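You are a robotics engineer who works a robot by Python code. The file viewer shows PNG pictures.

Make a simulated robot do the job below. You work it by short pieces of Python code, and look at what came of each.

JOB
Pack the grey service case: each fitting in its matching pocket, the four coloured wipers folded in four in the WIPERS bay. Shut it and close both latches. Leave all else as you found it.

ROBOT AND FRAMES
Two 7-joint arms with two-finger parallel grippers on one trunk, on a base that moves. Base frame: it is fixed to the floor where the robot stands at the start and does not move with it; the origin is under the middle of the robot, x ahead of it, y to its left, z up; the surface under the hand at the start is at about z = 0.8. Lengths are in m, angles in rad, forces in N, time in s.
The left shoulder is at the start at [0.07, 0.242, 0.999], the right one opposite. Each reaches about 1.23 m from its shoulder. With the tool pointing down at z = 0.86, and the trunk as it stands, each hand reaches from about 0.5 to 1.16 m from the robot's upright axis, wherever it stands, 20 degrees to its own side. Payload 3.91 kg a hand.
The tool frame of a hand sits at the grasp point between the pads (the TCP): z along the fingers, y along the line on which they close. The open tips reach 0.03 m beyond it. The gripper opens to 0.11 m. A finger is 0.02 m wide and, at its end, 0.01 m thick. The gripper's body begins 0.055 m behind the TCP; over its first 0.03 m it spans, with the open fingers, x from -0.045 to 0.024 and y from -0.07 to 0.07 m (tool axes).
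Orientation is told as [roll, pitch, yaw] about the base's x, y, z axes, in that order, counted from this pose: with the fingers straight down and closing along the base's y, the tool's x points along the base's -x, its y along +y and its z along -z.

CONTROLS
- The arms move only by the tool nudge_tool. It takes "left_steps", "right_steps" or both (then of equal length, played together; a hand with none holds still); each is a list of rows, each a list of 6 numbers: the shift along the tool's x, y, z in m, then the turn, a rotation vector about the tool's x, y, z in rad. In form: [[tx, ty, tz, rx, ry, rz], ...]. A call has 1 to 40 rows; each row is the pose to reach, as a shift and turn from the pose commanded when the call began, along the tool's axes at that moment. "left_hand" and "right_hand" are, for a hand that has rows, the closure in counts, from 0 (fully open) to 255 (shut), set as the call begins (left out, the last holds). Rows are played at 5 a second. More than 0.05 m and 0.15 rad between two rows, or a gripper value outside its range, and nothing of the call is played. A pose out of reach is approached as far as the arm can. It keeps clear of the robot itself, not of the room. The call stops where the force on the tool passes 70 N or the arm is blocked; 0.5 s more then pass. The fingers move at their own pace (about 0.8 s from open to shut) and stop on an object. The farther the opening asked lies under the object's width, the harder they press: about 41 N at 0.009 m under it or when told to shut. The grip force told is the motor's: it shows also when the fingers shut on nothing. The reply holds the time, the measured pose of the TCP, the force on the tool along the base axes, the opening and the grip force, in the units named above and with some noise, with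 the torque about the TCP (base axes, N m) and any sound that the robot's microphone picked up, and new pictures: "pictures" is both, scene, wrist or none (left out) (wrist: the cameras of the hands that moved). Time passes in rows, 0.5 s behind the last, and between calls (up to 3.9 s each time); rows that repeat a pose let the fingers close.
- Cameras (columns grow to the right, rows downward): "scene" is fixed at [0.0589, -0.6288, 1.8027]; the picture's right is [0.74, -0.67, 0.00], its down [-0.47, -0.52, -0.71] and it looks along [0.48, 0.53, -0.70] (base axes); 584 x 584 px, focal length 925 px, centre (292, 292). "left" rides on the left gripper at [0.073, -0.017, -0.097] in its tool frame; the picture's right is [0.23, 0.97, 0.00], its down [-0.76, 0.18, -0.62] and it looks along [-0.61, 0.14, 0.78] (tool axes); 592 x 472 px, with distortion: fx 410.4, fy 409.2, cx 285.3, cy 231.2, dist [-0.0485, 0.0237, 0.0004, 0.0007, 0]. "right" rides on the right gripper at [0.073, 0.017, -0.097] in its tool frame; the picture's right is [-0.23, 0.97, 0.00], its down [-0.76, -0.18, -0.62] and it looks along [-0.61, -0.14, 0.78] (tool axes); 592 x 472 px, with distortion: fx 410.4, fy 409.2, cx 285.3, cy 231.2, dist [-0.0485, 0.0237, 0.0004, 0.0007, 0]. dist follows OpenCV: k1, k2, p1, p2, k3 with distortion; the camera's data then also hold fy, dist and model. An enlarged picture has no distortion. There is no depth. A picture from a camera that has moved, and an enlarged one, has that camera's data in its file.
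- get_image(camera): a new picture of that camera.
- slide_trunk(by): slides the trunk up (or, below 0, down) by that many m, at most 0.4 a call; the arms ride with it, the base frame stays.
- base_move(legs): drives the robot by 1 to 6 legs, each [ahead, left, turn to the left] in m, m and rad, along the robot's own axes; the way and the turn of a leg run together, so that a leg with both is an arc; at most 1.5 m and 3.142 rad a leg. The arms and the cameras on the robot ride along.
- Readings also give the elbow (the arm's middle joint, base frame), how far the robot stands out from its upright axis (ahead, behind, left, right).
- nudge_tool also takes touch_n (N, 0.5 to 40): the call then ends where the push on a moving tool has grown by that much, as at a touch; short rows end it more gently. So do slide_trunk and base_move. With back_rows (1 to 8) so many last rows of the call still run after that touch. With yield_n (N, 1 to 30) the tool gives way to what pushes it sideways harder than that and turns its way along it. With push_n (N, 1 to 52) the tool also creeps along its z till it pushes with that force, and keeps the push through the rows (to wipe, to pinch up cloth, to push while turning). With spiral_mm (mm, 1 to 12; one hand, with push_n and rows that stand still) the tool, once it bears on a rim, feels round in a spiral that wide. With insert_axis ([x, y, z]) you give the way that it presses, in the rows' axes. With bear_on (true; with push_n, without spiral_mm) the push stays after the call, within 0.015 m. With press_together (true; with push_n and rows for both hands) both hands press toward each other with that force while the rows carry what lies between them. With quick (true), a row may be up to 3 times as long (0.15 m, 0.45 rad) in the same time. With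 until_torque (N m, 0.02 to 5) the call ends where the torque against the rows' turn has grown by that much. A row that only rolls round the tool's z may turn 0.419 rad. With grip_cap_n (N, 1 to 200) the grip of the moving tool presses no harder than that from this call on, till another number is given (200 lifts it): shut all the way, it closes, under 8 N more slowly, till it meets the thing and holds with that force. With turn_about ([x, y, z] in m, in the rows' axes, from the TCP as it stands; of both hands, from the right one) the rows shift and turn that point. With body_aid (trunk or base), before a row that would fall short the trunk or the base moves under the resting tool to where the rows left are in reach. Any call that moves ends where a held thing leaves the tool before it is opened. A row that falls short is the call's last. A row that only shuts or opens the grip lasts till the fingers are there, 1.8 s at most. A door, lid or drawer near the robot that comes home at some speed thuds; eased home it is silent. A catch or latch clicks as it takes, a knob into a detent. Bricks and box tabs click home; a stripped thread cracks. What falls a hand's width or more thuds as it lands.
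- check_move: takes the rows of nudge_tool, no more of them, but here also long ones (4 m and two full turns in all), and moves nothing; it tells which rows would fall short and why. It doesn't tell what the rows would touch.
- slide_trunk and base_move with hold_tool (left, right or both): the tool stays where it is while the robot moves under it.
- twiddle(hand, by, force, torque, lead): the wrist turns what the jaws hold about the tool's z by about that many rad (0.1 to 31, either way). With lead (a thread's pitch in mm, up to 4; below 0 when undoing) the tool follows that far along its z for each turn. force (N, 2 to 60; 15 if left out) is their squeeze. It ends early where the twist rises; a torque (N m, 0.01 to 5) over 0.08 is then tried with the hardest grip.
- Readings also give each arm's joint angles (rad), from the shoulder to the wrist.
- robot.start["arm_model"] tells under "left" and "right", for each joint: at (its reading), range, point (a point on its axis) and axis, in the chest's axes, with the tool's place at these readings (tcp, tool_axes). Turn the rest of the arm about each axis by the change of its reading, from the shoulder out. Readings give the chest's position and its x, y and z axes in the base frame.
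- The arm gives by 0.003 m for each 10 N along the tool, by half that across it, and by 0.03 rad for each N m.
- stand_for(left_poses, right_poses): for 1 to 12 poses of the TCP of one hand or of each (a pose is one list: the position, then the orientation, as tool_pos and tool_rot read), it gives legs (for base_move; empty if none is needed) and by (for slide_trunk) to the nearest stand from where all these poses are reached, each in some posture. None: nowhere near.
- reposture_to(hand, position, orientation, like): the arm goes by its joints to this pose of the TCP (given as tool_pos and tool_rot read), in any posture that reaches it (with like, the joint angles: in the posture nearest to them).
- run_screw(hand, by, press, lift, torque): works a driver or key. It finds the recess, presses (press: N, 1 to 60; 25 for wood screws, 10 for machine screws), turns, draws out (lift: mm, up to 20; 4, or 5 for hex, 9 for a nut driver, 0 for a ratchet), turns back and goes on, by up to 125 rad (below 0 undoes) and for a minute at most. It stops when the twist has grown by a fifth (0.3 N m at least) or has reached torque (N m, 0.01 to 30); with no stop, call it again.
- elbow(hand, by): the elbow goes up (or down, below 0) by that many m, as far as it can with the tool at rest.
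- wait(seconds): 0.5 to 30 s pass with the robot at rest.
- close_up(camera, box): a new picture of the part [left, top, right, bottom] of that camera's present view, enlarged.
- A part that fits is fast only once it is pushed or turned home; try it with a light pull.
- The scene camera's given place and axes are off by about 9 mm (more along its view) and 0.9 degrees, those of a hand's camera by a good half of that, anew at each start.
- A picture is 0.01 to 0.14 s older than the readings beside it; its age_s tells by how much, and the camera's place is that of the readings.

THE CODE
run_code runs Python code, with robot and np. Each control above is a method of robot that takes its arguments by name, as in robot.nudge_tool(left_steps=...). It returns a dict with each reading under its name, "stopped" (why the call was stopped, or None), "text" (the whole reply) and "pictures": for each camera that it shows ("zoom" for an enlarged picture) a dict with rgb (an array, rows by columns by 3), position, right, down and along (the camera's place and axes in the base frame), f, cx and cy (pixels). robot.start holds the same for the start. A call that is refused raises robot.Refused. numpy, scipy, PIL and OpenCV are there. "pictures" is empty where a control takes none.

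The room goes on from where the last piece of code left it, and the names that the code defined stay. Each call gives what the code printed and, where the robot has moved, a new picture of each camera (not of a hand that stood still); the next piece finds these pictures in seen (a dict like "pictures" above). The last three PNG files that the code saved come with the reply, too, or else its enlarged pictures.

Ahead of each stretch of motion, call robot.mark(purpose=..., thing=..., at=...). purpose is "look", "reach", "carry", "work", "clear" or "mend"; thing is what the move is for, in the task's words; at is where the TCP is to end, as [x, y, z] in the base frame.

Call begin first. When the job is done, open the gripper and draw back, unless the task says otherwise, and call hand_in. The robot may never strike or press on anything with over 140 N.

Request:
begin()

```text
The code runs in /workdir/runs/start0.
t: 0.0
left_tool_pos: [0.6874, 0.3124, 1.0516]
left_tool_rot: [0.0, 0.002, 0.0]
left_ft_force: [0.0, 0.0, 0.0]
left_moment: [0.0, 0.0, 0.0]
left_opening: 0.11
left_gripper_force: 0.0
left_joint angles: [2.119, 1.004, -1.772, 1.916, 1.929, -1.717, 0.911]
left_elbow: [0.348, 0.679, 1.16]
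right_tool_pos: [0.7368, -0.2848, 1.0048]
right_tool_rot: [0.0, 0.002, -0.002]
right_ft_force: [0.0, 0.0, 0.0]
right_moment: [0.0, 0.0, 0.0]
right_opening: 0.11
right_gripper_force: 0.1
right_joint angles: [1.922, 0.934, -1.637, 1.843, 1.824, -1.717, 0.923]
right_elbow: [0.401, -0.655, 1.117]
trunk travel left (down, up): [-0.444, 0.496]
robot x, y, heading: [-0.0021, -0.0007, -0.004]
stands out: [0.8, 0.27, 0.77, 0.74]
chest position: [0.0088, 0.0002, 0.9982]
chest axes: [[1.0, 0.0, -0.0088], [0.0, 1.0, -0.0002], [0.0088, 0.0002, 1.0]]
at 0 s; pictures: scene, right, left
```

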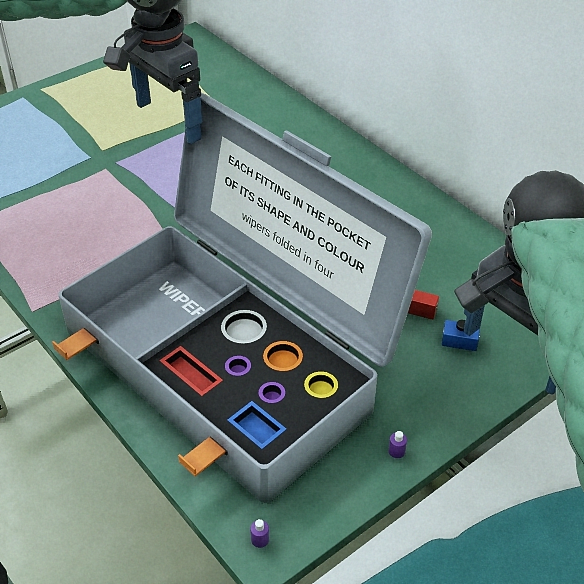

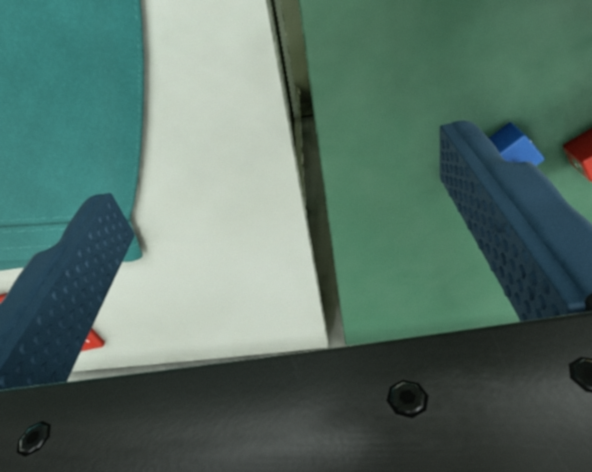

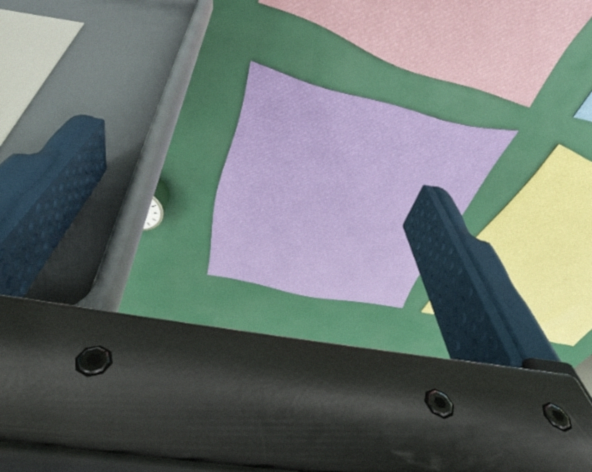

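```python
import numpy as np, json
from PIL import Image
print(robot.start.keys())
for k,v in robot.start.items():
    if k not in ('pictures',): print(k, v)
for c,p in robot.start['pictures'].items():
    print(c,{k:(v if k!='rgb' else v.shape) for k,v in p.items()})
r=robot.close_up(camera='scene',box=[40,200,400,520])
Image.fromarray(r['pictures']['zoom']['rgb']).save('z1.png')
print({k:(v if k!='rgb' else v.shape) for k,v in r['pictures']['zoom'].items()})
r=robot.close_up(camera='scene',box=[0,0,292,320])
Image.fromarray(r['pictures']['zoom']['rgb']).save('z2.png')
r=robot.close_up(camera='scene',box=[340,240,584,484])
Image.fromarray(r['pictures']['zoom']['rgb']).save('z3.png')
```

```text
dict_keys(['stopped', 'text', 't', 'left_tool_pos', 'left_tool_rot', 'left_ft_force', 'left_moment', 'left_opening', 'left_gripper_force', 'left_joint angles', 'left_elbow', 'right_tool_pos', 'right_tool_rot', 'right_ft_force', 'right_moment', 'right_opening', 'right_gripper_force', 'right_joint angles', 'right_elbow', 'trunk travel left (down, up)', 'robot x, y, heading', 'stands out', 'chest position', 'chest axes', 'pictures', 'arm_model'])
stopped None
text t: 0.0
left_tool_pos: [0.6874, 0.3124, 1.0516]
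left_tool_rot: [0.0, 0.002, 0.0]
left_ft_force: [0.0, 0.0, 0.0]
left_moment: [0.0, 0.0, 0.0]
left_opening: 0.11
left_gripper_force: 0.0
left_joint angles: [2.119, 1.004, -1.772, 1.916, 1.929, -1.717, 0.911]
left_elbow: [0.348, 0.679, 1.16]
right_tool_pos: [0.7368, -0.2848, 1.0048]
right_tool_rot: [0.0, 0.002, -0.002]
right_ft_force: [0.0, 0.0, 0.0]
right_moment: [0.0, 0.0, 0.0]
right_opening: 0.11
right_gripper_force: 0.1
right_joint angles: [1.922, 0.934, -1.637, 1.843, 1.824, -1.717, 0.923]
right_elbow: [0.401, -0.655, 1.117]
trunk travel left (down, up): [-0.444, 0.496]
robot x, y, heading: [-0.0021, -0.0007, -0.004]
stands out: [0.8, 0.27, 0.77, 0.74]
chest position: [0.0088, 0.0002, 0.9982]
chest axes: [[1.0, 0.0, -0.0088], [0.0, 1.0, -0.0002], [0.0088, 0.0002, 1.0]]
t 0.0
left_tool_pos [0.6874, 0.3124, 1.0516]
left_tool_rot [0.0, 0.002, 0.0]
left_ft_force [0.0, 0.0, 0.0]
left_moment [0.0, 0.0, 0.0]
left_opening 0.11
left_gripper_force 0.0
left_joint angles [2.119, 1.004, -1.772, 1.916, 1.929, -1.717, 0.911]
left_elbow [0.348, 0.679, 1.16]
right_tool_pos [0.7368, -0.2848, 1.0048]
right_tool_rot [0.0, 0.002, -0.002]
right_ft_force [0.0, 0.0, 0.0]
right_moment [0.0, 0.0, 0.0]
right_opening 0.11
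right_gripper_force 0.1
right_joint angles [1.922, 0.934, -1.637, 1.843, 1.824, -1.717, 0.923]
right_elbow [0.401, -0.655, 1.117]
trunk travel left (down, up) [-0.444, 0.496]
robot x, y, heading [-0.0021, -0.0007, -0.004]
stands out [0.8, 0.27, 0.77, 0.74]
chest position [0.0088, 0.0002, 0.9982]
chest axes [[1.0, 0.0, -0.0088], [0.0, 1.0, -0.0002], [0.0088, 0.0002, 1.0]]
arm_model {'left': {'at': [2.11883, 1.00374, -1.77081, 1.91637, 1.92841, -1.7181, 0.91036], 'range': [[-1.15192, 2.96706], [-0.40143, 2.56563], [-2.56563, 2.56563], [0.03491, 2.51327], [-2.86234, 2.86234], [-2.00713, 2.00713], [-3.00197, 3.00197]], 'point': [[0.0612, 0.1557, 0.0013], [0.0612, 0.2423, 0.0013], [0.1351, 0.3791, 0.0474], [0.3377, 0.6789, 0.1649], [0.4603, 0.577, 0.2032], [0.6656, 0.3118, 0.2562], [0.6665, 0.3119, 0.2012]], 'axis': [[0.0, -1.0, -0.0002], [-0.5286, -0.0002, 0.8489], [-0.4559, -0.8435, -0.2841], [0.3758, 0.1069, -0.9205], [-0.6047, 0.781, -0.1561], [-0.7894, -0.6138, -0.0132], [-0.0163, -0.0007, 0.9999]], 'slides': [False, False, False, False, False, False, False], 'tcp': [0.6687, 0.312, 0.0662], 'tool_axes': [[-0.9999, -0.0003, -0.0163], [-0.0003, 1.0, 0.0007], [0.0163, 0.0007, -0.9999]]}, 'right': {'at': [1.92126, 0.93445, -1.6366, 1.84394, 1.82422, -1.71793, 0.92276], 'range': [[-1.15192, 2.96706], [-0.40143, 2.56563], [-2.56563, 2.56563], [0.03491, 2.51327], [-2.86234, 2.86234], [-2.00713, 2.00713], [-3.00197, 3.00197]], 'point': [[0.0612, -0.1561, 0.0012], [0.0612, -0.2427, 0.0012], [0.1514, -0.3732, 0.0351], [0.3908, -0.6557, 0.1223], [0.5136, -0.5526, 0.157], [0.7158, -0.2852, 0.21], [0.7167, -0.2852, 0.155]], 'axis': [[0.0, -1.0, -0.0002], [0.3516, 0.0002, -0.9362], [0.5563, -0.8043, 0.2088], [-0.3014, 0.0389, 0.9527], [0.5957, 0.7879, 0.1563], [0.7963, -0.6047, 0.0134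], [0.0166, -0.0004, -0.9999]], 'slides': [False, False, False, False, False, False, False], 'tcp': [0.7189, -0.2852, 0.02], 'tool_axes': [[-0.9999, 0.0013, -0.0166], [0.0013, 1.0, -0.0003], [0.0166, -0.0004, -0.9999]]}}
scene {'position': array([ 0.0589, -0.6288,  1.8027]), 'right': array([ 0.7419, -0.6705,  0.    ]), 'down': array([-0.4723, -0.5226, -0.7098]), 'along': array([ 0.4759,  0.5266, -0.7044]), 'f': 924.6, 'cx': 292.0, 'cy': 292.0, 'age_s': 0.057, 'rgb': (584, 584, 3)}
right {'position': array([ 0.664 , -0.2672,  1.1021]), 'right': array([ 0.2294,  0.9733, -0.0016]), 'down': array([ 0.7621, -0.1786,  0.6222]), 'along': array([ 0.6054, -0.1439, -0.7828]), 'f': 410.4, 'cx': 285.3, 'cy': 231.2, 'fy': 409.2, 'dist': array([-0.0485,  0.0237,  0.0004,  0.0007,  0.    ]), 'model': 'radial', 'age_s': 0.038, 'rgb': (472, 592, 3)}
left {'position': array([0.614 , 0.295 , 1.1483]), 'right': array([-2.264e-01,  9.740e-01,  1.000e-04]), 'down': array([0.7629, 0.1773, 0.6217]), 'along': array([ 0.6055,  0.1409, -0.7833]), 'f': 410.4, 'cx': 285.3, 'cy': 231.2, 'fy': 409.2, 'dist': array([-0.0485,  0.0237,  0.0004,  0.0007,  0.    ]), 'model': 'radial', 'age_s': 0.024, 'rgb': (472, 592, 3)}
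{'position': array([ 0.0589, -0.6288,  1.8027]), 'right': array([ 0.7419, -0.6705,  0.    ]), 'down': array([-0.4723, -0.5226, -0.7098]), 'along': array([ 0.4759,  0.5266, -0.7044]), 'f': 1500.0, 'cx': 408.8, 'cy': 181.7, 'age_s': 0.057, 'rgb': (584, 584, 3)}
at 0 s; pictures: z1.png, z2.png, z3.png
```

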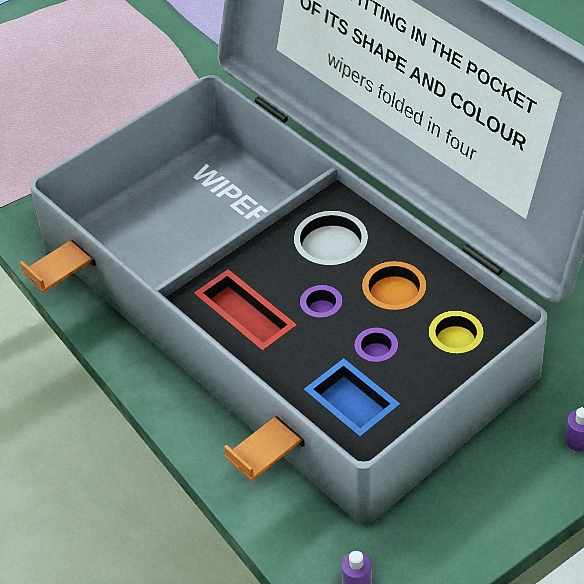

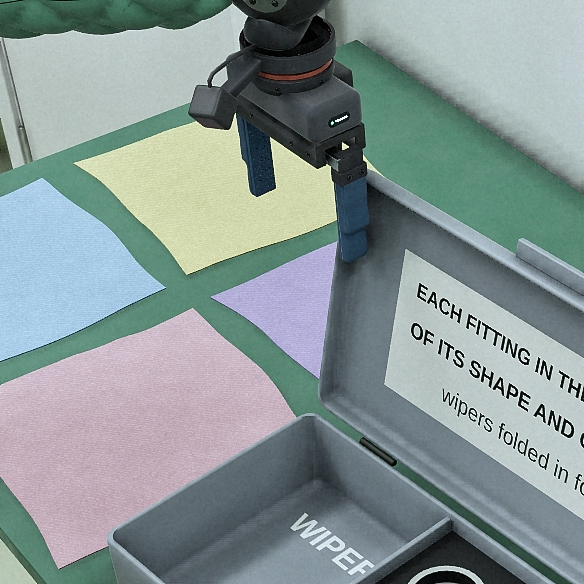

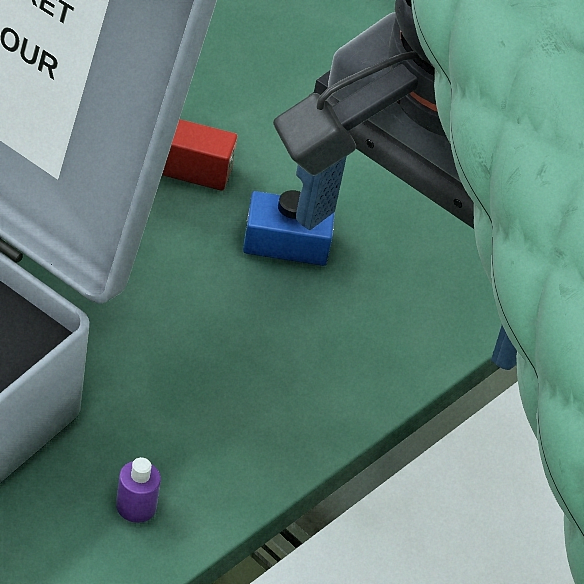

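```python
import cv2
from scipy.spatial.transform import Rotation as Rot
np.set_printoptions(precision=4,suppress=True,linewidth=150)
def ray(p,u,v):
    if 'dist' in p and p['dist'] is not None:
        K=np.array([[p['f'],0,p['cx']],[0,p.get('fy',p['f']),p['cy']],[0,0,1]])
        x,y=cv2.undistortPoints(np.array([[[u,v]]],float),K,np.array(p['dist'],float))[0,0]
    else:
        x=(u-p['cx'])/p['f'];y=(v-p['cy'])/p.get('fy',p['f'])
    d=np.array(p['right'])*x+np.array(p['down'])*y+np.array(p['along'])
    return np.array(p['position']),d/np.linalg.norm(d)
def onz(p,u,v,z):
    o,d=ray(p,u,v); return o+d*(z-o[2])/d[2]
def proj(p,X):
    X=np.atleast_2d(np.array(X,float))-np.array(p['position'])
    c=np.stack([X@np.array(p['right']),X@np.array(p['down']),X@np.array(p['along'])],1)
    x=c[:,0]/c[:,2];y=c[:,1]/c[:,2]
    if 'dist' in p and p['dist'] is not None:
        k1,k2,p1,p2,k3=p['dist'];r2=x*x+y*y;f=1+k1*r2+k2*r2*r2+k3*r2**3
        x,y=x*f+2*p1*x*y+p2*(r2+2*x*x),y*f+p1*(r2+2*y*y)+2*p2*x*y
    return np.stack([x*p['f']+p['cx'],y*p.get('fy',p['f'])+p['cy']],1)
def tri(obs):
    A=np.zeros((3,3));b=np.zeros(3)
    for p,u,v in obs:
        o,d=ray(p,u,v);M=np.eye(3)-np.outer(d,d);A+=M;b+=M@o
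    X=np.linalg.solve(A,b)
    return X,[float(np.linalg.norm(np.cross(X-ray(p,u,v)[0],ray(p,u,v)[1]))) for p,u,v in obs]
def zoom(cam,box,name=None):
    r=robot.close_up(camera=cam,box=box);p=r['pictures']['zoom']
    if name: Image.fromarray(p['rgb']).save(name)
    return p
S0=robot.start['pictures']['scene'];L0=robot.start['pictures']['left'];R0=robot.start['pictures']['right']
for n,uv in dict(purpleA=(260,543),purpleB=(398,453),blue=(460,345),red=(422,313),tablecorner=(192,22),tableEdgeR=(555,376),tableEdgeR2=(315,580),front1=(0,300),front2=(240,580),caseFR=(264,503),caseBR=(374,411),caseFL=(65,330),
   pinkFR=(32,311),pinkBL=(106,169),purpleFL=(116,163),yelFR=(103,151),yelFL=(41,88),blueBR=(90,157),blueBL=(24,98)).items():
    print(n,onz(S0,*uv,0.8))
for n,uv in dict(pFR=(251,62),pFL=(517,131),pBL=(404,307),pBR=(208,274),white=(152,212),yelFR=(558,144),pinkBL=(530,107),pinkBR=(259,3)).items():
    print(n,onz(L0,*uv,0.8))
print(tri([(S0,116,163),(L0,517,131)]),tri([(S0,103,151),(L0,558,144)]),tri([(S0,106,169),(L0,530,107)]))
z=zoom('left',[0,0,296,330],'z1.png')
z=zoom('right',[440,80,592,232],'z2.png')
z=zoom('scene',[40,290,140,390],'z3.png')
```

```text
purpleA [ 0.4188 -0.1728  0.8   ]
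purpleB [ 0.6386 -0.1944  0.8   ]
blue [ 0.8443 -0.1244  0.8   ]
red [ 0.8514 -0.0437  0.8   ]
tablecorner [1.1351 0.8874 0.8   ]
tableEdgeR [ 0.8988 -0.2527  0.8   ]
tableEdgeR2 [ 0.4351 -0.2527  0.8   ]
front1 [0.3941 0.4068 0.8   ]
front2 [ 0.3699 -0.1938  0.8   ]
caseFR [ 0.4589 -0.1339  0.8   ]
caseBR [ 0.6649 -0.1249  0.8   ]
caseFL [0.4339 0.2866 0.8   ]
pinkFR [0.4181 0.3536 0.8   ]
pinkBL [0.6991 0.5729 0.8   ]
purpleFL [0.7224 0.5756 0.8   ]
yelFR [0.7254 0.6215 0.8   ]
yelFL [0.7521 0.8793 0.8   ]
blueBR [0.6978 0.622  0.8   ]
blueBL [0.7087 0.8705 0.8   ]
pFR [0.7164 0.2899 0.8   ]
pFL [0.7203 0.5381 0.8   ]
pBL [0.9697 0.5334 0.8   ]
pBR [0.9672 0.2831 0.8   ]
white [0.8898 0.2154 0.8   ]
yelFR [0.7228 0.5836 0.8   ]
pinkBL [0.6971 0.5366 0.8   ]
pinkBR [0.6719 0.288  0.8   ]
(array([0.6986, 0.5124, 0.8464]), [0.00985215038228291, 0.00985215038228297]) (array([0.7022, 0.5565, 0.8437]), [0.010737491170605276, 0.01073749117060529]) (array([0.6807, 0.5176, 0.8386]), [0.01015448989042018, 0.010154489890420212])
at 0 s; pictures: z1.png, z2.png, z3.png
```

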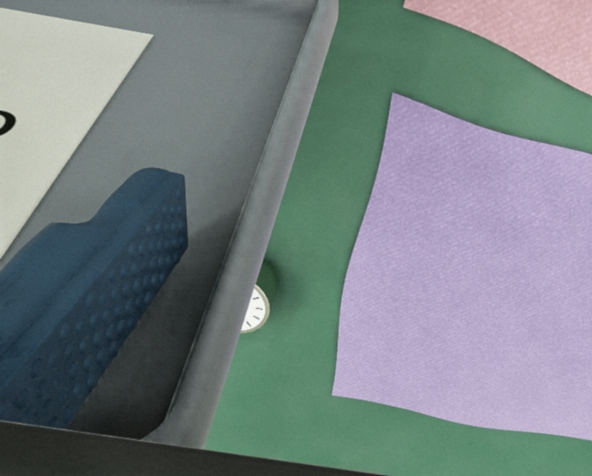

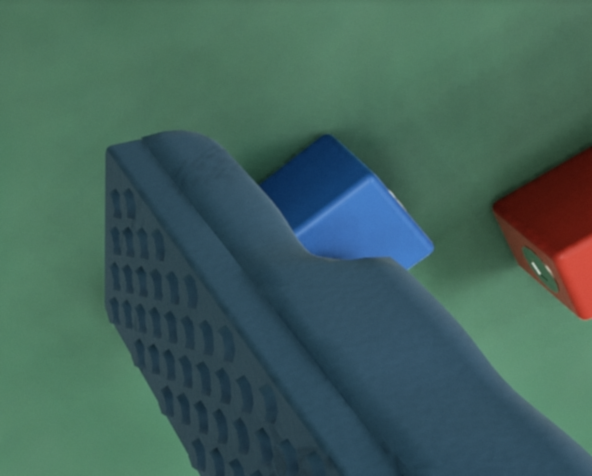

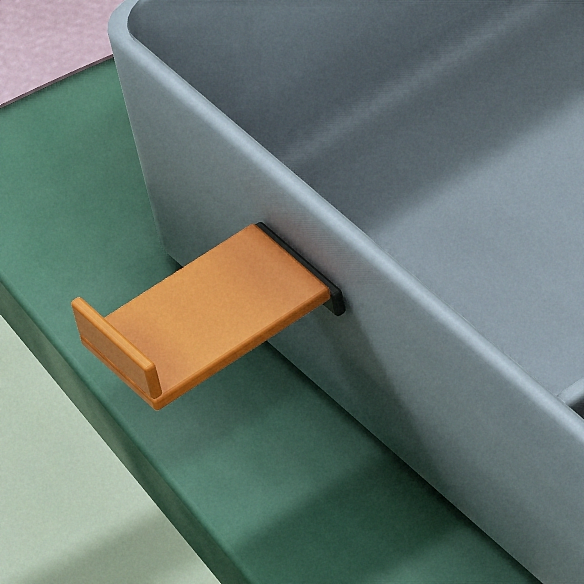

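```python
from PIL import ImageDraw
R_DOWN=np.array([[-1,0,0],[0,1,0],[0,0,-1.]])
def Rof(rpy): return Rot.from_euler('xyz',rpy).as_matrix()@R_DOWN
def rpyof(R): return Rot.from_matrix(R@R_DOWN.T).as_euler('xyz')
def tips(pos,rpy,op):
    R=Rof(rpy);out=[]
    for s in(-1,1):
        for x in(-.01,.01):
            for t in(0,.01):
                out.append(np.array(pos)+R@np.array([x,s*(op/2+t),0.03]))
    return np.array(out)
def draw(p,pts,name,scale=1,col=(255,0,0),lines=None):
    im=Image.fromarray(p['rgb'])
    if scale!=1: im=im.resize((im.width*scale,im.height*scale),Image.BICUBIC)
    d=ImageDraw.Draw(im)
    if pts is not None and len(pts):
        for u,v in (proj(p,pts)+.5)*scale-.5: d.ellipse([u-2,v-2,u+2,v+2],outline=col)
    for l in (lines or []):
        q=(proj(p,l)+.5)*scale-.5; d.line([tuple(a) for a in q],fill=col)
    im.save(name)
st=robot.start
z1=zoom('scene',[120,60,220,160]);draw(z1,tips(st['left_tool_pos'],st['left_tool_rot'],.11),'z1.png')
z2=zoom('scene',[450,290,570,410]);draw(z2,tips(st['right_tool_pos'],st['right_tool_rot'],.11),'z2.png')
draw(L0,tips(st['left_tool_pos'],st['left_tool_rot'],.11),'z3.png',2)
```

```text
at 0 s; pictures: z1.png, z2.png, z3.png
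```

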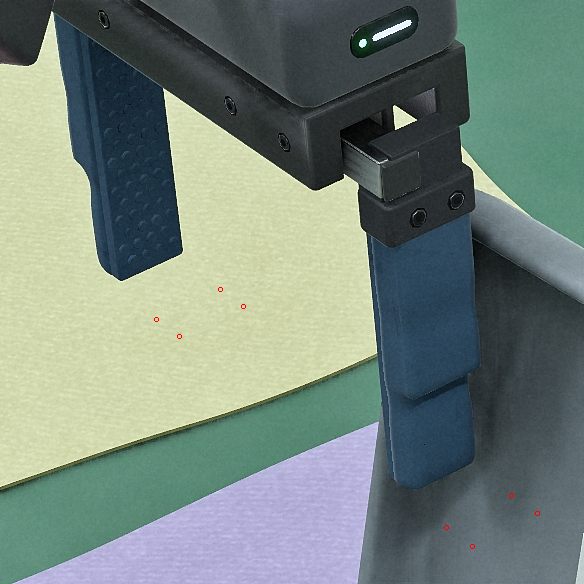

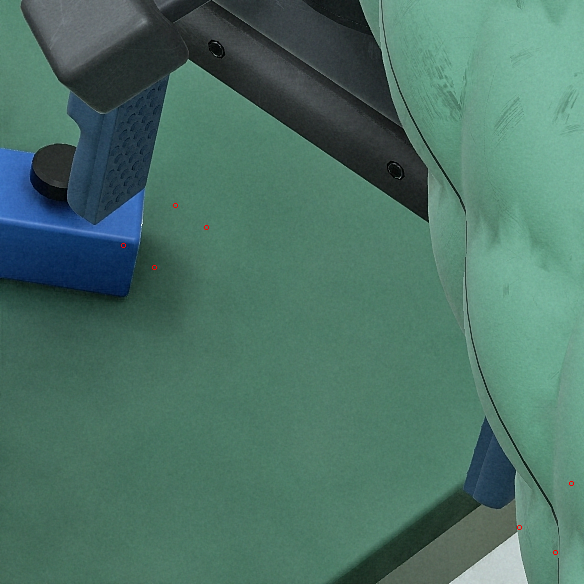

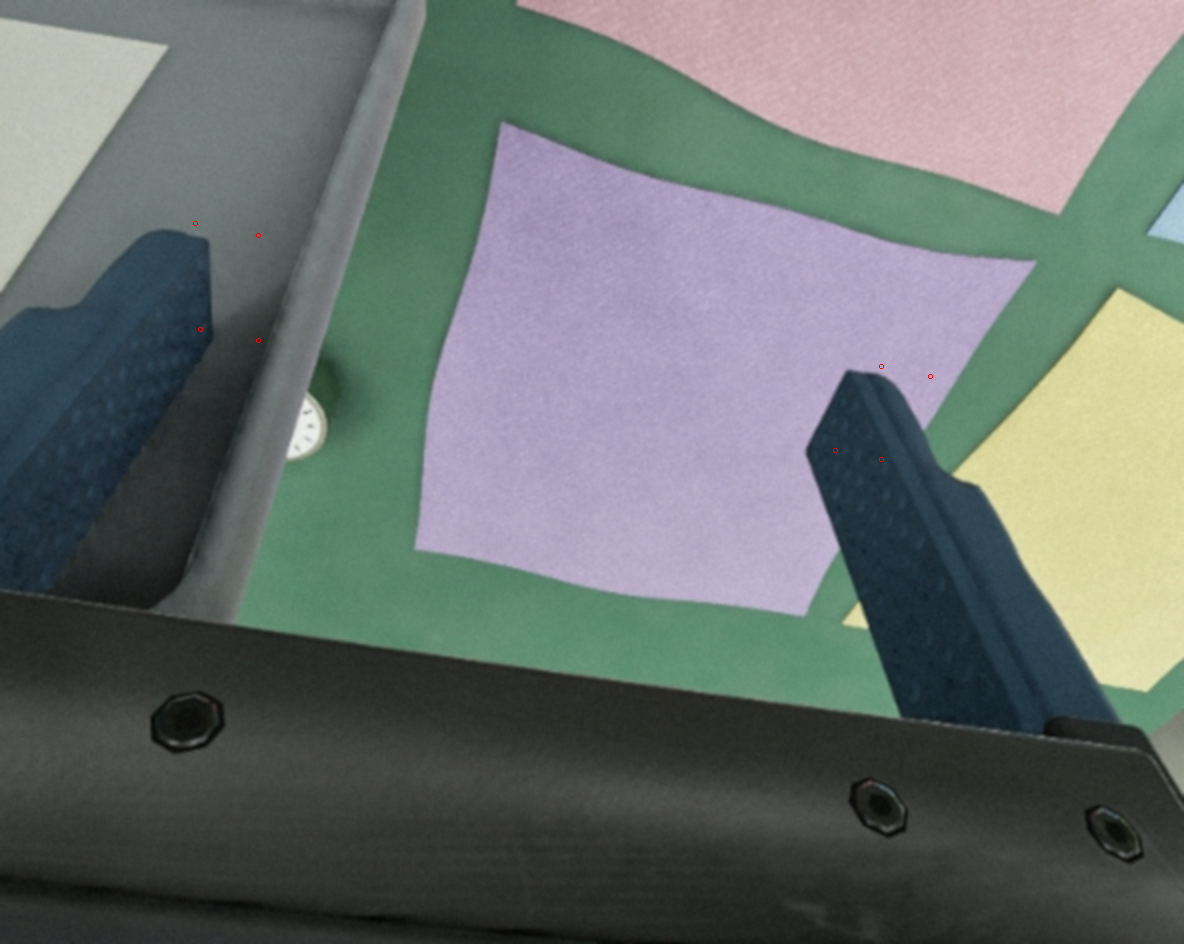

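```python
Zs_L=z1;Zs_R=z2
def grid(p,name,scale=1,step=50):
    im=Image.fromarray(p['rgb']); 
    if scale!=1: im=im.resize((im.width*scale,im.height*scale),Image.BICUBIC)
    im.save(name)
Zr1=zoom('right',[60,170,180,266],'z1.png')
Zr2=zoom('right',[410,105,530,201],'z2.png')
Zs_B=zoom('scene',[395,275,495,375],'z3.png')
```

```text
at 0 s; pictures: z1.png, z2.png, z3.png
```

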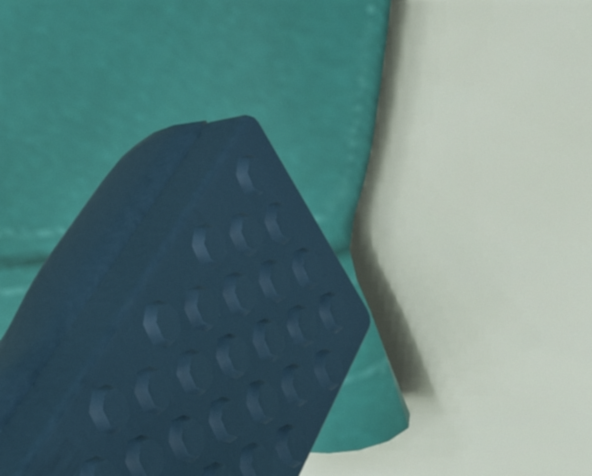

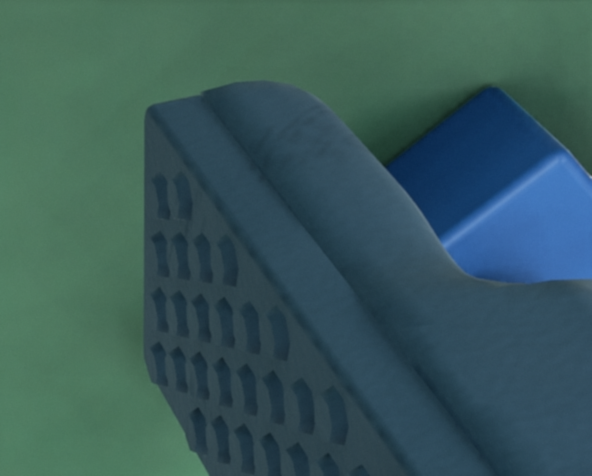

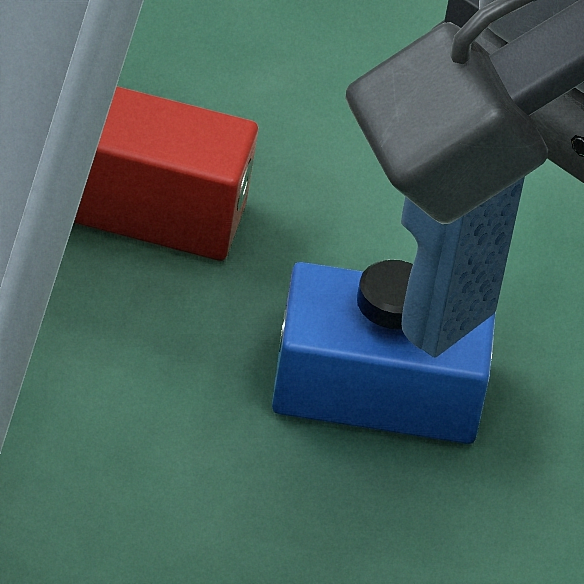

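```python
Zs_C=zoom('scene',[60,120,160,220],'z1.png')
Zl_C=zoom('left',[472,80,592,176],'z2.png')
Zs_H=zoom('scene',[150,80,330,260],'z3.png')
```

```text
at 0 s; pictures: z1.png, z2.png, z3.png
```

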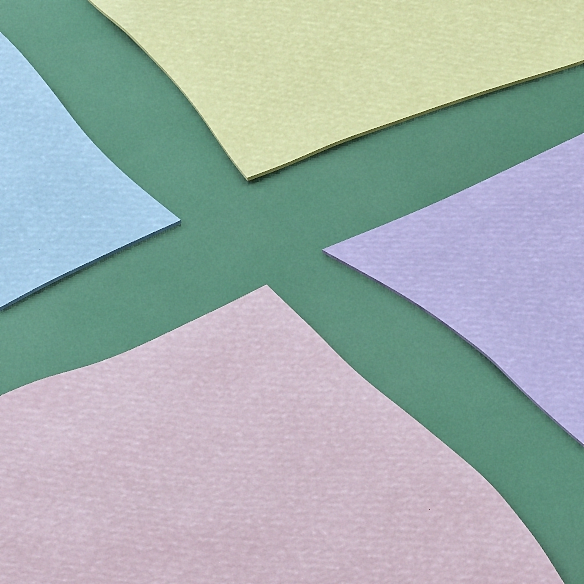

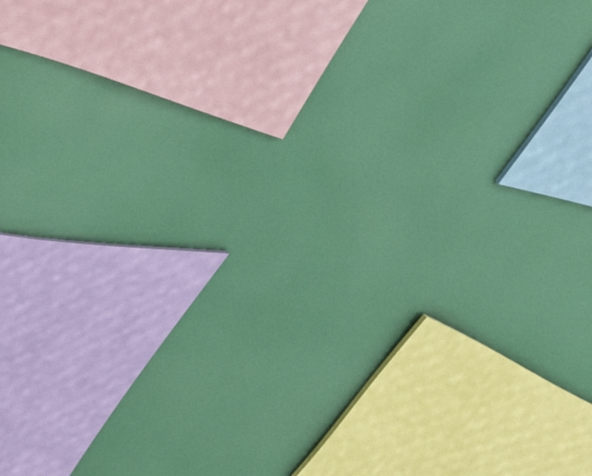

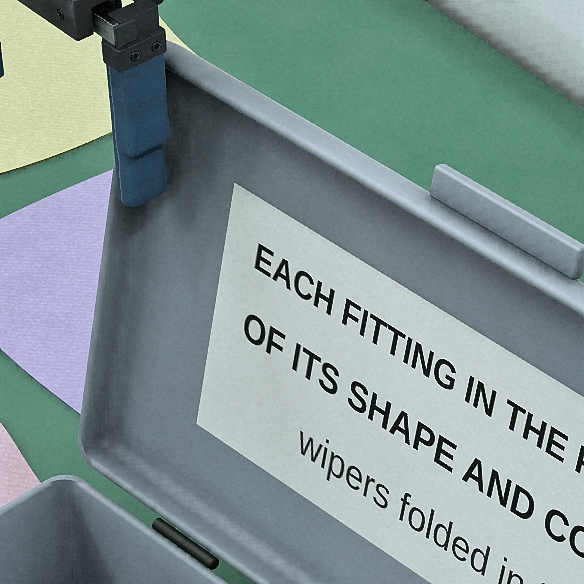

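```python
from scipy.optimize import least_squares
CAL={'scene':np.zeros(6),'left':np.zeros(6),'right':np.zeros(6)}
def geo(p): return {k:v for k,v in p.items() if k!='rgb'}
def cor(p,cam,cal=None):
    c=(cal or CAL)[cam]
    A=np.stack([p['right'],p['down'],p['along']],1).astype(float)
    U,_,Vt=np.linalg.svd(A);A=U@Vt
    q=dict(p);q['position']=np.array(p['position'])+A@c[:3]
    B=A@Rot.from_rotvec(c[3:]).as_matrix()
    q['right'],q['down'],q['along']=B[:,0],B[:,1],B[:,2]
    return q
OBS=[] # cam, geo, u, v, id, sigma(px)
FIX={}; ONT=set()
def ob(cam,p,u,v,i,s=None):
    if s is None: s=0.7*p['f']/(924.6 if cam=='scene' else 410.4)
    OBS.append((cam,geo(p),u,v,i,s))
for h in('left','right'):
    R=Rof(st[h+'_tool_rot']);P=np.array(st[h+'_tool_pos'])
    for sy in(-1,1):
        for sx in(-1,1): FIX[f'{h}{sy}{sx}']=(P,R,sx,sy,0.11)
# tool x=+1 is near the robot
ob('scene',Zs_L,121,281,'left11');ob('scene',Zs_L,183,254,'left1-1')
ob('scene',Zs_R,96,225,'right11');ob('scene',Zs_R,146,187,'right1-1')
ob('left',L0,424,185,'left11');ob('left',L0,402.5,225.5,'left1-1');ob('left',L0,104,119.5,'left-11');ob('left',L0,106,168,'left-1-1')
ob('right',Zr1,253,113,'right-11');ob('right',Zr1,372,318,'right-1-1');ob('right',Zr2,145,106,'right11');ob('right',Zr2,144,362,'right1-1')
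for i,a,b in[('pinkBL',(267,284),(283,138)),('purFL',(322,250),(229,253)),('yelFR',(248,178),(426,316)),('bluBR',(181,219),(499,183))]:
    ob('scene',Zs_C,*a,i);ob('left',Zl_C,*b,i);ONT.add(i)
ob('scene',Zs_H,234,182,'labelTL');ob('left',L0,84,22.5,'labelBL');ob('scene',Zs_H,196,424,'labelBL')
OBS=[o for o in OBS if o[4]!='labelTL']
ob('scene',Zs_B,273,411,'blueBot');ob('right',Zr2,494,85,'blueBot');ONT.add('blueBot')
ob('scene',Zs_B,283,343,'blueTop');ob('right',Zr2,562,153,'blueTop')
def bundle(verbose=True):
    global CAL,PTS,ZT,TIP
    ids=sorted({o[4] for o in OBS if o[4] not in FIX})
    x0=[*CAL['scene'],*CAL['left'],*CAL['right'],0.8,0.03,0.01,0.0]
    for i in ids:
        oo=[(cor(o[1],o[0]),o[2],o[3]) for o in OBS if o[4]==i]
        x0+=list(tri(oo)[0] if len(oo)>1 else onz(*oo[0],0.8))
    def f(x,full=False):
        cal={'scene':x[:6],'left':x[6:12],'right':x[12:18]};zt,tl,hw,dg=x[18:22]
        pts={i:x[22+3*k:25+3*k] for k,i in enumerate(ids)}
        for i,F in FIX.items():
            if isinstance(F,tuple):
                P,R,sx,sy,op=F;pts[i]=P+R@np.array([sx*hw,sy*(op/2+dg),tl])
            else: pts[i]=F
        r=[]
        for cam,p,u,v,i,s in OBS: r+=list((proj(cor(p,cam,cal),pts[i])[0]-[u,v])/s)
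        for i in ids:
            if i in ONT: r.append((pts[i][2]-zt-0.001)/0.001)
        r+=list(x[:3]/np.array([.005,.005,.008]))+list(x[3:6]/0.009)
        for o in(6,12): r+=list(x[o:o+3]/.0035)+list(x[o+3:o+6]/0.0055)
        r+=[(zt-ZT0[0])/ZT0[1],(tl-.03)/.001,(hw-.01)/.0007,dg/0.0007]
        return (np.array(r),pts) if full else np.array(r)
    s=least_squares(f,np.array(x0),x_scale=0.01)
    x=s.x;CAL={'scene':x[:6],'left':x[6:12],'right':x[12:18]};ZT=x[18];TIP=x[19:22]
    r,PTS=f(x,True)
    cov=np.linalg.inv(s.jac.T@s.jac);sd=np.sqrt(np.diag(cov))
    if verbose:
        print(CAL,'\nzt',ZT,sd[18],'tip',TIP,'cost',s.cost,'n',len(r)); print('sd',sd[:18])
        for k,o in enumerate(OBS):
            if np.abs(r[2*k:2*k+2]).max()>1.5: print(' ',o[0],o[4],r[2*k:2*k+2])
    return ids
ZT0=(0.8,0.01)
ids=bundle()
for i in ids: print(i,PTS[i])
```

```text
{'scene': array([ 0.0058,  0.0036, -0.001 , -0.0057,  0.007 , -0.0043]), 'left': array([ 0.0073, -0.0004,  0.0009, -0.0035, -0.0026, -0.0006]), 'right': array([ 0.0044, -0.0038,  0.0063,  0.0043, -0.0011, -0.0053])} 
zt 0.8010068108488103 0.0038228330134120227 tip [0.0292 0.0095 0.0006] cost 11.969711664667834 n 79
sd [0.0037 0.004  0.0028 0.0032 0.0029 0.0021 0.0007 0.0009 0.0015 0.0046 0.0037 0.0021 0.0006 0.0008 0.0015 0.0045 0.0036 0.002 ]
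bluBR [0.6954 0.5845 0.8021]
blueBot [ 0.8248 -0.1271  0.8019]
blueTop [ 0.8282 -0.1246  0.8207]
labelBL [0.6786 0.2126 0.9229]
pinkBL [0.6968 0.5406 0.802 ]
purFL [0.719  0.5439 0.802 ]
yelFR [0.7221 0.5884 0.8021]
at 0 s; pictures: none, as the robot has not moved
```

```python
Zp=zoom('scene',[140,280,380,520],'z1.png')
Zq=zoom('scene',[170,420,300,550],'z2.png')
Zr=zoom('scene',[320,330,450,460],'z3.png')
```

```text
at 0 s; pictures: z1.png, z2.png, z3.png
```

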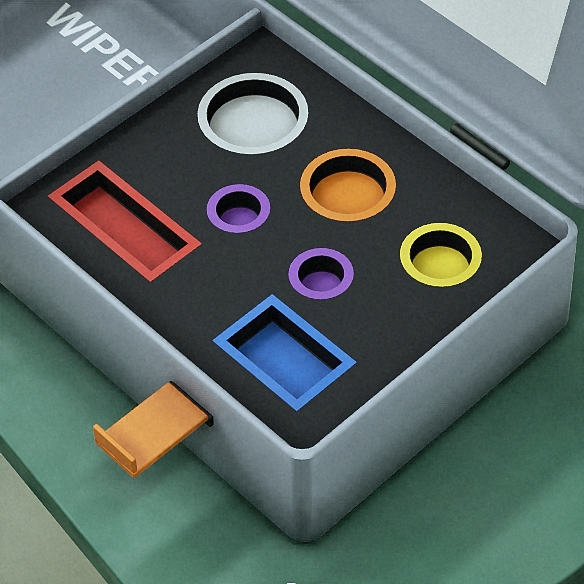

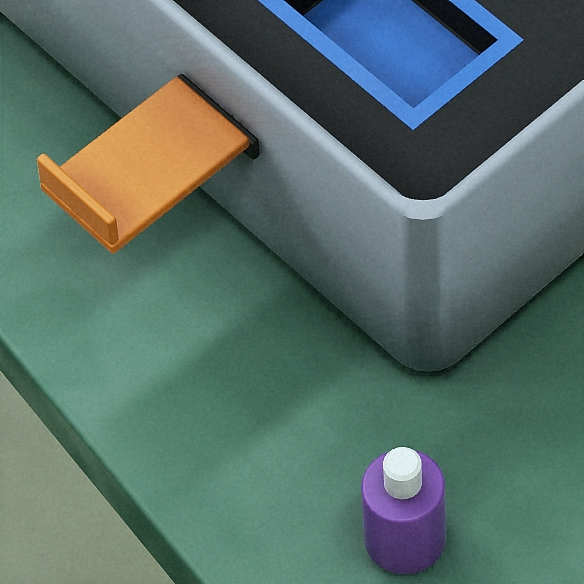

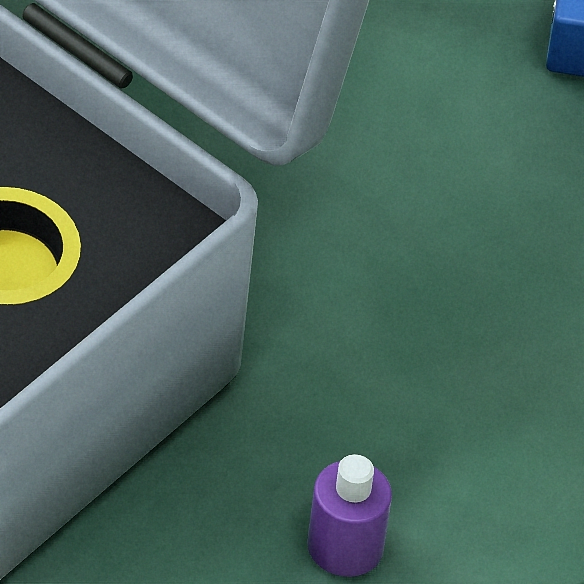

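```python
def height(p,base,u,v):
    o,d=ray(p,u,v); t=np.dot(base[:2]-o[:2],d[:2])/np.dot(d[:2],d[:2]); return o+d*t
c=lambda p,cam='scene':cor(p,cam)
b=onz(c(Zq),426,371,.801);print('FR bottom',b,'top',height(c(Zq),b,424,217))
b=onz(c(Zr),240,372,.801);print('BR bottom',b,'top',height(c(Zr),b,257,205))
for n,uv in dict(FR=(264,467),BR=(377,369),BL=(167,226),FL=(57,294),div1=(247,285),div2=(139,361)).items(): print(n,onz(c(S0),*uv,0.878))
for z in(0.85,0.86,0.865):
  print('z',z)
  for n,uv in dict(white=(252.5,113.5),orange=(348.5,185),yellow=(441,255),pur1=(238.5,208.5),pur2=(321.5,273.5),r1=(48,196),r2=(99,160),r3=(201,243),r4=(150,281),b1=(213,341),b2=(273,294),b3=(357,361),b4=(297,410)).items(): print(' ',n,onz(c(Zp),*uv,z))
# purple
for Z,bot,l,r_,topc,cap in[(Zq,(404,574),(363,500),(446,500),(404,484),(402,463)),(Zr,(345,576),(310,520),(388,520),(353,490),(356,468))]:
    q=c(Z);pb=onz(q,*bot,.801);dia=np.linalg.norm(onz(q,*l,.82)-onz(q,*r_,.82))
    dirn=pb[:2]-q['position'][:2];dirn/=np.linalg.norm(dirn);cen=pb.copy();cen[:2]+=dirn*dia/2
    print('purple',cen,dia,height(q,cen,*topc),height(q,cen,*cap))
for n,uv in dict(b1=(273,411),b2=(474,442),r=(225,259),r2=(78,222)).items(): print(n,onz(c(Zs_B),*uv,.801))
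print(height(c(Zs_B),onz(c(Zs_B),273,411,.801),283,343),height(c(Zs_B),onz(c(Zs_B),225,259,.801),238,187))
```

```text
FR bottom [ 0.4626 -0.154   0.801 ] top [ 0.4629 -0.1542  0.8757]
BR bottom [ 0.6635 -0.1467  0.801 ] top [ 0.6631 -0.1462  0.8792]
FR [ 0.4628 -0.1538  0.878 ]
BR [ 0.6717 -0.1376  0.878 ]
BL [0.6379 0.2715 0.878 ]
FL [0.4358 0.2575 0.878 ]
div1 [0.6461 0.0939 0.878 ]
div2 [0.4492 0.0799 0.878 ]
z 0.85
  white [0.6069 0.0557 0.85  ]
  orange [ 0.6118 -0.0215  0.85  ]
  yellow [ 0.6158 -0.0923  0.85  ]
  pur1 [0.5551 0.0063 0.85  ]
  pur2 [ 0.559  -0.0587  0.85  ]
  r1 [0.4822 0.0837 0.85  ]
  r2 [0.5195 0.0861 0.85  ]
  r3 [0.5241 0.001  0.85  ]
  r4 [ 0.4872 -0.0012  0.85  ]
  b1 [ 0.4869 -0.0546  0.85  ]
  b2 [ 0.5305 -0.0519  0.85  ]
  b3 [ 0.5345 -0.1145  0.85  ]
  b4 [ 0.4911 -0.1169  0.85  ]
z 0.86
  white [0.6011 0.0485 0.86  ]
  orange [ 0.606  -0.0279  0.86  ]
  yellow [ 0.6099 -0.098   0.86  ]
  pur1 [ 0.5499 -0.0005  0.86  ]
  pur2 [ 0.5538 -0.0647  0.86  ]
  r1 [0.4778 0.0761 0.86  ]
  r2 [0.5147 0.0785 0.86  ]
  r3 [ 0.5193 -0.0057  0.86  ]
  r4 [ 0.4827 -0.0078  0.86  ]
  b1 [ 0.4825 -0.0607  0.86  ]
  b2 [ 0.5256 -0.058   0.86  ]
  b3 [ 0.5295 -0.12    0.86  ]
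  b4 [ 0.4866 -0.1224  0.86  ]
z 0.865
  white [0.5983 0.0448 0.865 ]
  orange [ 0.6031 -0.0312  0.865 ]
  yellow [ 0.607  -0.1009  0.865 ]
  pur1 [ 0.5473 -0.0039  0.865 ]
  pur2 [ 0.5512 -0.0678  0.865 ]
  r1 [0.4756 0.0723 0.865 ]
  r2 [0.5123 0.0747 0.865 ]
  r3 [ 0.5168 -0.009   0.865 ]
  r4 [ 0.4804 -0.0112  0.865 ]
  b1 [ 0.4802 -0.0637  0.865 ]
  b2 [ 0.5231 -0.0611  0.865 ]
  b3 [ 0.527  -0.1227  0.865 ]
  b4 [ 0.4843 -0.1251  0.865 ]
purple [ 0.4244 -0.1884  0.801 ] 0.021983220237758644 [ 0.425  -0.1889  0.828 ] [ 0.4247 -0.1887  0.8385]
purple [ 0.6423 -0.2117  0.801 ] 0.022355336471446677 [ 0.6415 -0.2106  0.8273] [ 0.6414 -0.2105  0.8378]
b1 [ 0.8246 -0.1276  0.801 ]
b2 [ 0.8538 -0.1674  0.801 ]
r [ 0.8545 -0.0851  0.801 ]
r2 [ 0.8362 -0.0513  0.801 ]
[ 0.8242 -0.1271  0.8258] [ 0.8546 -0.0853  0.8274]
at 0 s; pictures: none, as the robot has not moved
```

```python
# lid: right edge lies in the plane of the case's right wall
yawc=0.055; ex=np.array([np.cos(yawc),np.sin(yawc),0]); ey=np.array([-np.sin(yawc),np.cos(yawc),0]); ez=np.array([0,0,1.])
def onplane(p,u,v,P0,n):
    o,d=ray(p,u,v); return o+d*np.dot(np.array(P0)-o,n)/np.dot(d,n)
PR=np.array([0.4626,-0.156,0.8])
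for uv in[(384,366),(393,358),(432,235),(424,225)]: print(uv,onplane(c(S0),*uv,PR,ey))
CMD={h:(np.array(st[h+'_tool_pos'],float),Rof([0,0,0])) for h in('left','right')}
LAST=st
def rows_for(h,poses,ref=None):
    P0,R0_=ref or CMD[h]
    return [list(map(float,np.r_[R0_.T@(np.array(P)-P0),Rot.from_matrix(R0_.T@R).as_rotvec()])) for P,R in poses]
def Y(yaw,roll=0,pitch=0): return Rof([roll,pitch,yaw])
r=robot.check_move(right_steps=rows_for('right',[([0.62,-0.21,0.9],Y(0)),([0.55,-0.06,0.9],Y(0)),([0.4245,-0.1886,0.95],Y(0)),([0.4245,-0.1886,0.85],Y(0))]))
print(r)
r=robot.check_move(right_steps=rows_for('right',[([0.55,-0.06,1.0],Y(0)),([0.498,0.035,0.95],Y(0.05)),([0.498,0.035,0.89],Y(0.05))]))
print(r['text'])
print(robot.stand_for(right_poses=[[0.4245,-0.1886,0.85,0,0,0],[0.498,0.035,0.89,0,0,0.05],[0.86,-0.05,0.845,0,0,0.5]]))
```

```text
(384, 366) [ 0.6772 -0.1442  0.8855]
(393, 358) [ 0.695  -0.1432  0.8867]
(432, 235) [ 0.7423 -0.1406  1.0712]
(424, 225) [ 0.7224 -0.1417  1.0991]
{'stopped': None, 'text': 'right hand would fall short: row 3, 4 (row 3: joint 4 at its end (1 is at the shoulder); short by 0.015 m and 0.0 rad; the last pose is in reach with the trunk moved by -0.15 m; with body_aid the robot looks for a place from which the rows are in reach)', 'right hand would fall short': 'row 3, 4 (row 3: joint 4 at its end (1 is at the shoulder); short by 0.015 m and 0.0 rad; the last pose is in reach with the trunk moved by -0.15 m; with body_aid the robot looks for a place from which the rows are in reach)', 'pictures': {}}
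every row is in reach
{'stopped': None, 'text': 'legs: []\nby: -0.2', 'legs': [], 'by': -0.2, 'pictures': {}}
at 0 s; pictures: scene
```

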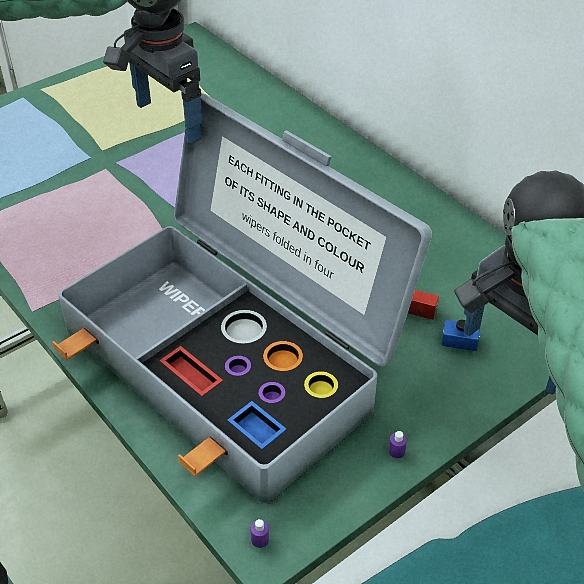

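```python
robot.mark(purpose='reach',thing='fittings (raise the trunk to reach them over the lid)',at=[0.737,-0.285,1.255])
r=robot.slide_trunk(by=0.25);print(r['text']);LAST=r
L1=robot.get_image(camera='left')['pictures']['left'];R1=robot.get_image(camera='right')['pictures']['right'];S1=robot.get_image(camera='scene')['pictures']['scene']
print(geo(S1))
```

```text
t: 3.7
left_tool_pos: [0.6881, 0.3125, 1.3005]
left_tool_rot: [0.0, 0.003, 0.0]
left_ft_force: [0.0, 0.1, -0.4]
left_moment: [-0.02, 0.0, 0.01]
left_opening: 0.11
left_gripper_force: 0.0
left_joint angles: [2.122, 1.005, -1.773, 1.92, 1.932, -1.717, 0.911]
left_elbow: [0.347, 0.68, 1.409]
right_tool_pos: [0.7374, -0.2845, 1.2542]
right_tool_rot: [-0.002, 0.002, -0.002]
right_ft_force: [0.4, 0.7, -0.1]
right_moment: [-0.09, 0.05, 0.0]
right_opening: 0.11
right_gripper_force: 0.1
right_joint angles: [1.922, 0.935, -1.635, 1.848, 1.826, -1.721, 0.925]
right_elbow: [0.4, -0.656, 1.366]
trunk travel left (down, up): [-0.694, 0.246]
robot x, y, heading: [-0.0021, -0.0007, -0.004]
stands out: [0.8, 0.27, 0.77, 0.74]
chest position: [0.0114, 0.0003, 1.2471]
chest axes: [[1.0, 0.0, -0.0092], [0.0, 1.0, -0.0002], [0.0092, 0.0002, 1.0]]
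{'position': array([ 0.0589, -0.6288,  1.8027]), 'right': array([ 0.7419, -0.6705,  0.    ]), 'down': array([-0.4723, -0.5226, -0.7098]), 'along': array([ 0.4759,  0.5266, -0.7044]), 'f': 924.6, 'cx': 292.0, 'cy': 292.0, 'age_s': 0.081}
at 4 s; pictures: scene, right, left
```

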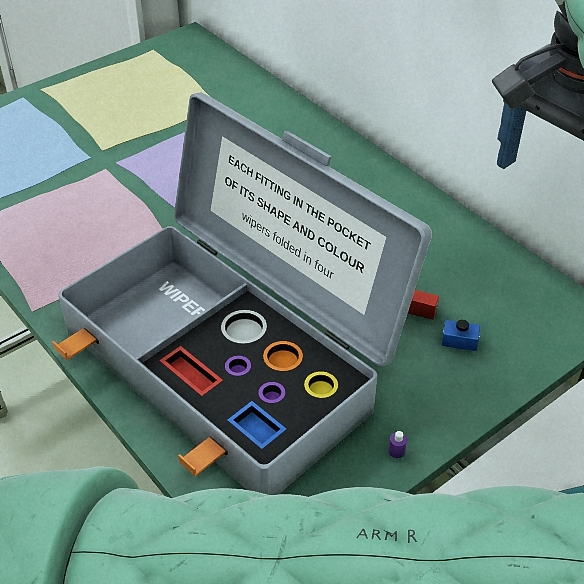

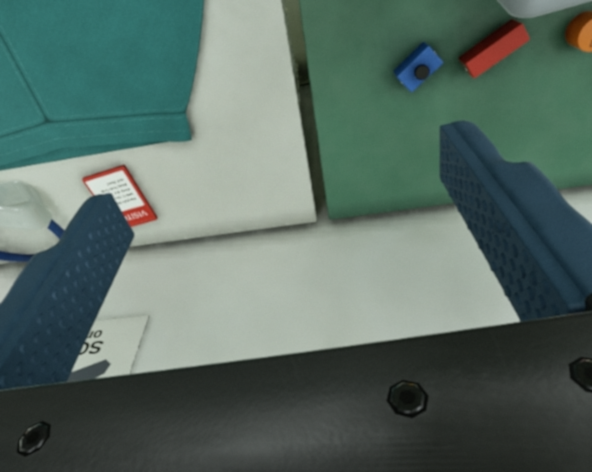

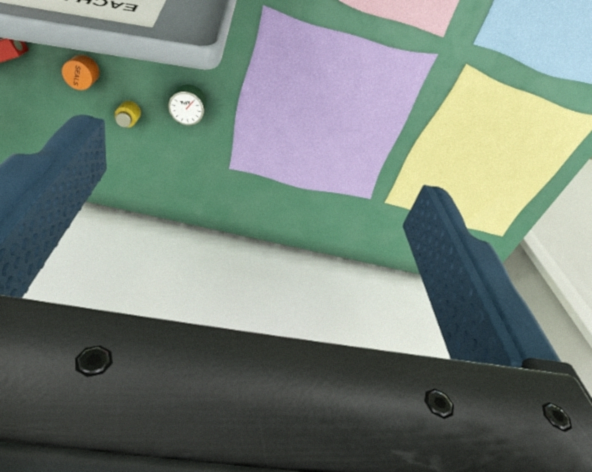

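```python
Zl1=zoom('left',[0,0,240,191],'z1.png')
Zr3=zoom('right',[382,0,592,168],'z2.png')
Zs_B2=zoom('scene',[395,275,495,375],'z3.png')
```

```text
at 4 s; pictures: z1.png, z2.png, z3.png
```

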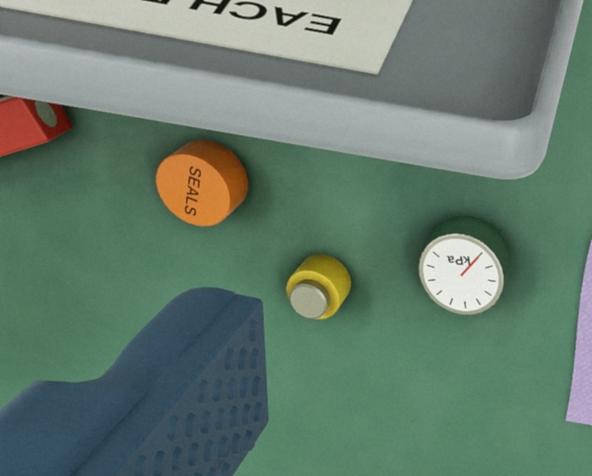

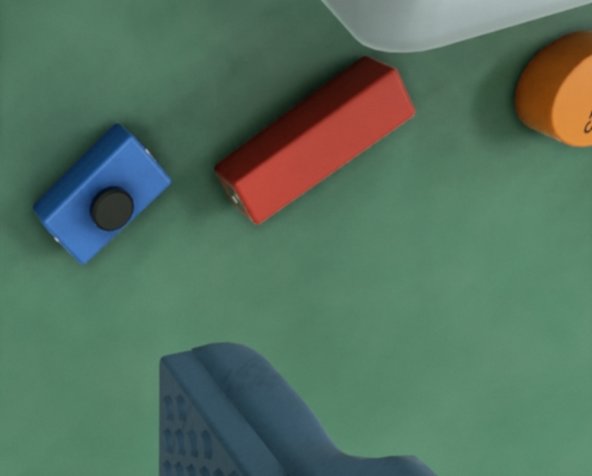

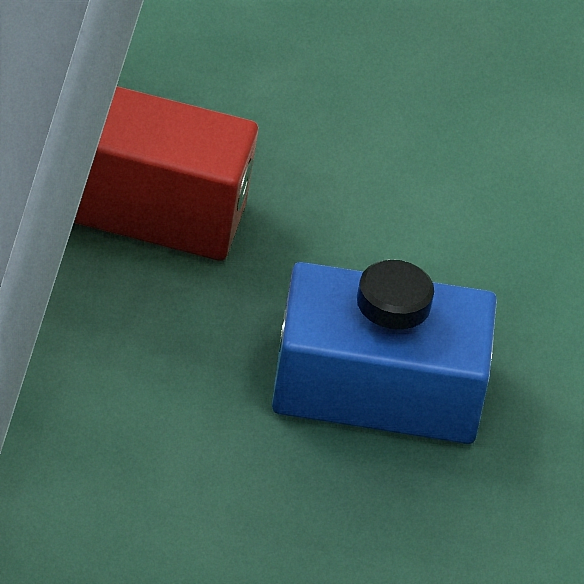

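```python
Zl2=zoom('left',[220,0,592,296],'z1.png')
Zs_W=zoom('scene',[0,10,230,240],'z2.png')
Zs_T=zoom('scene',[440,80,584,224],'z3.png')
```

```text
at 4 s; pictures: z1.png, z2.png, z3.png
```

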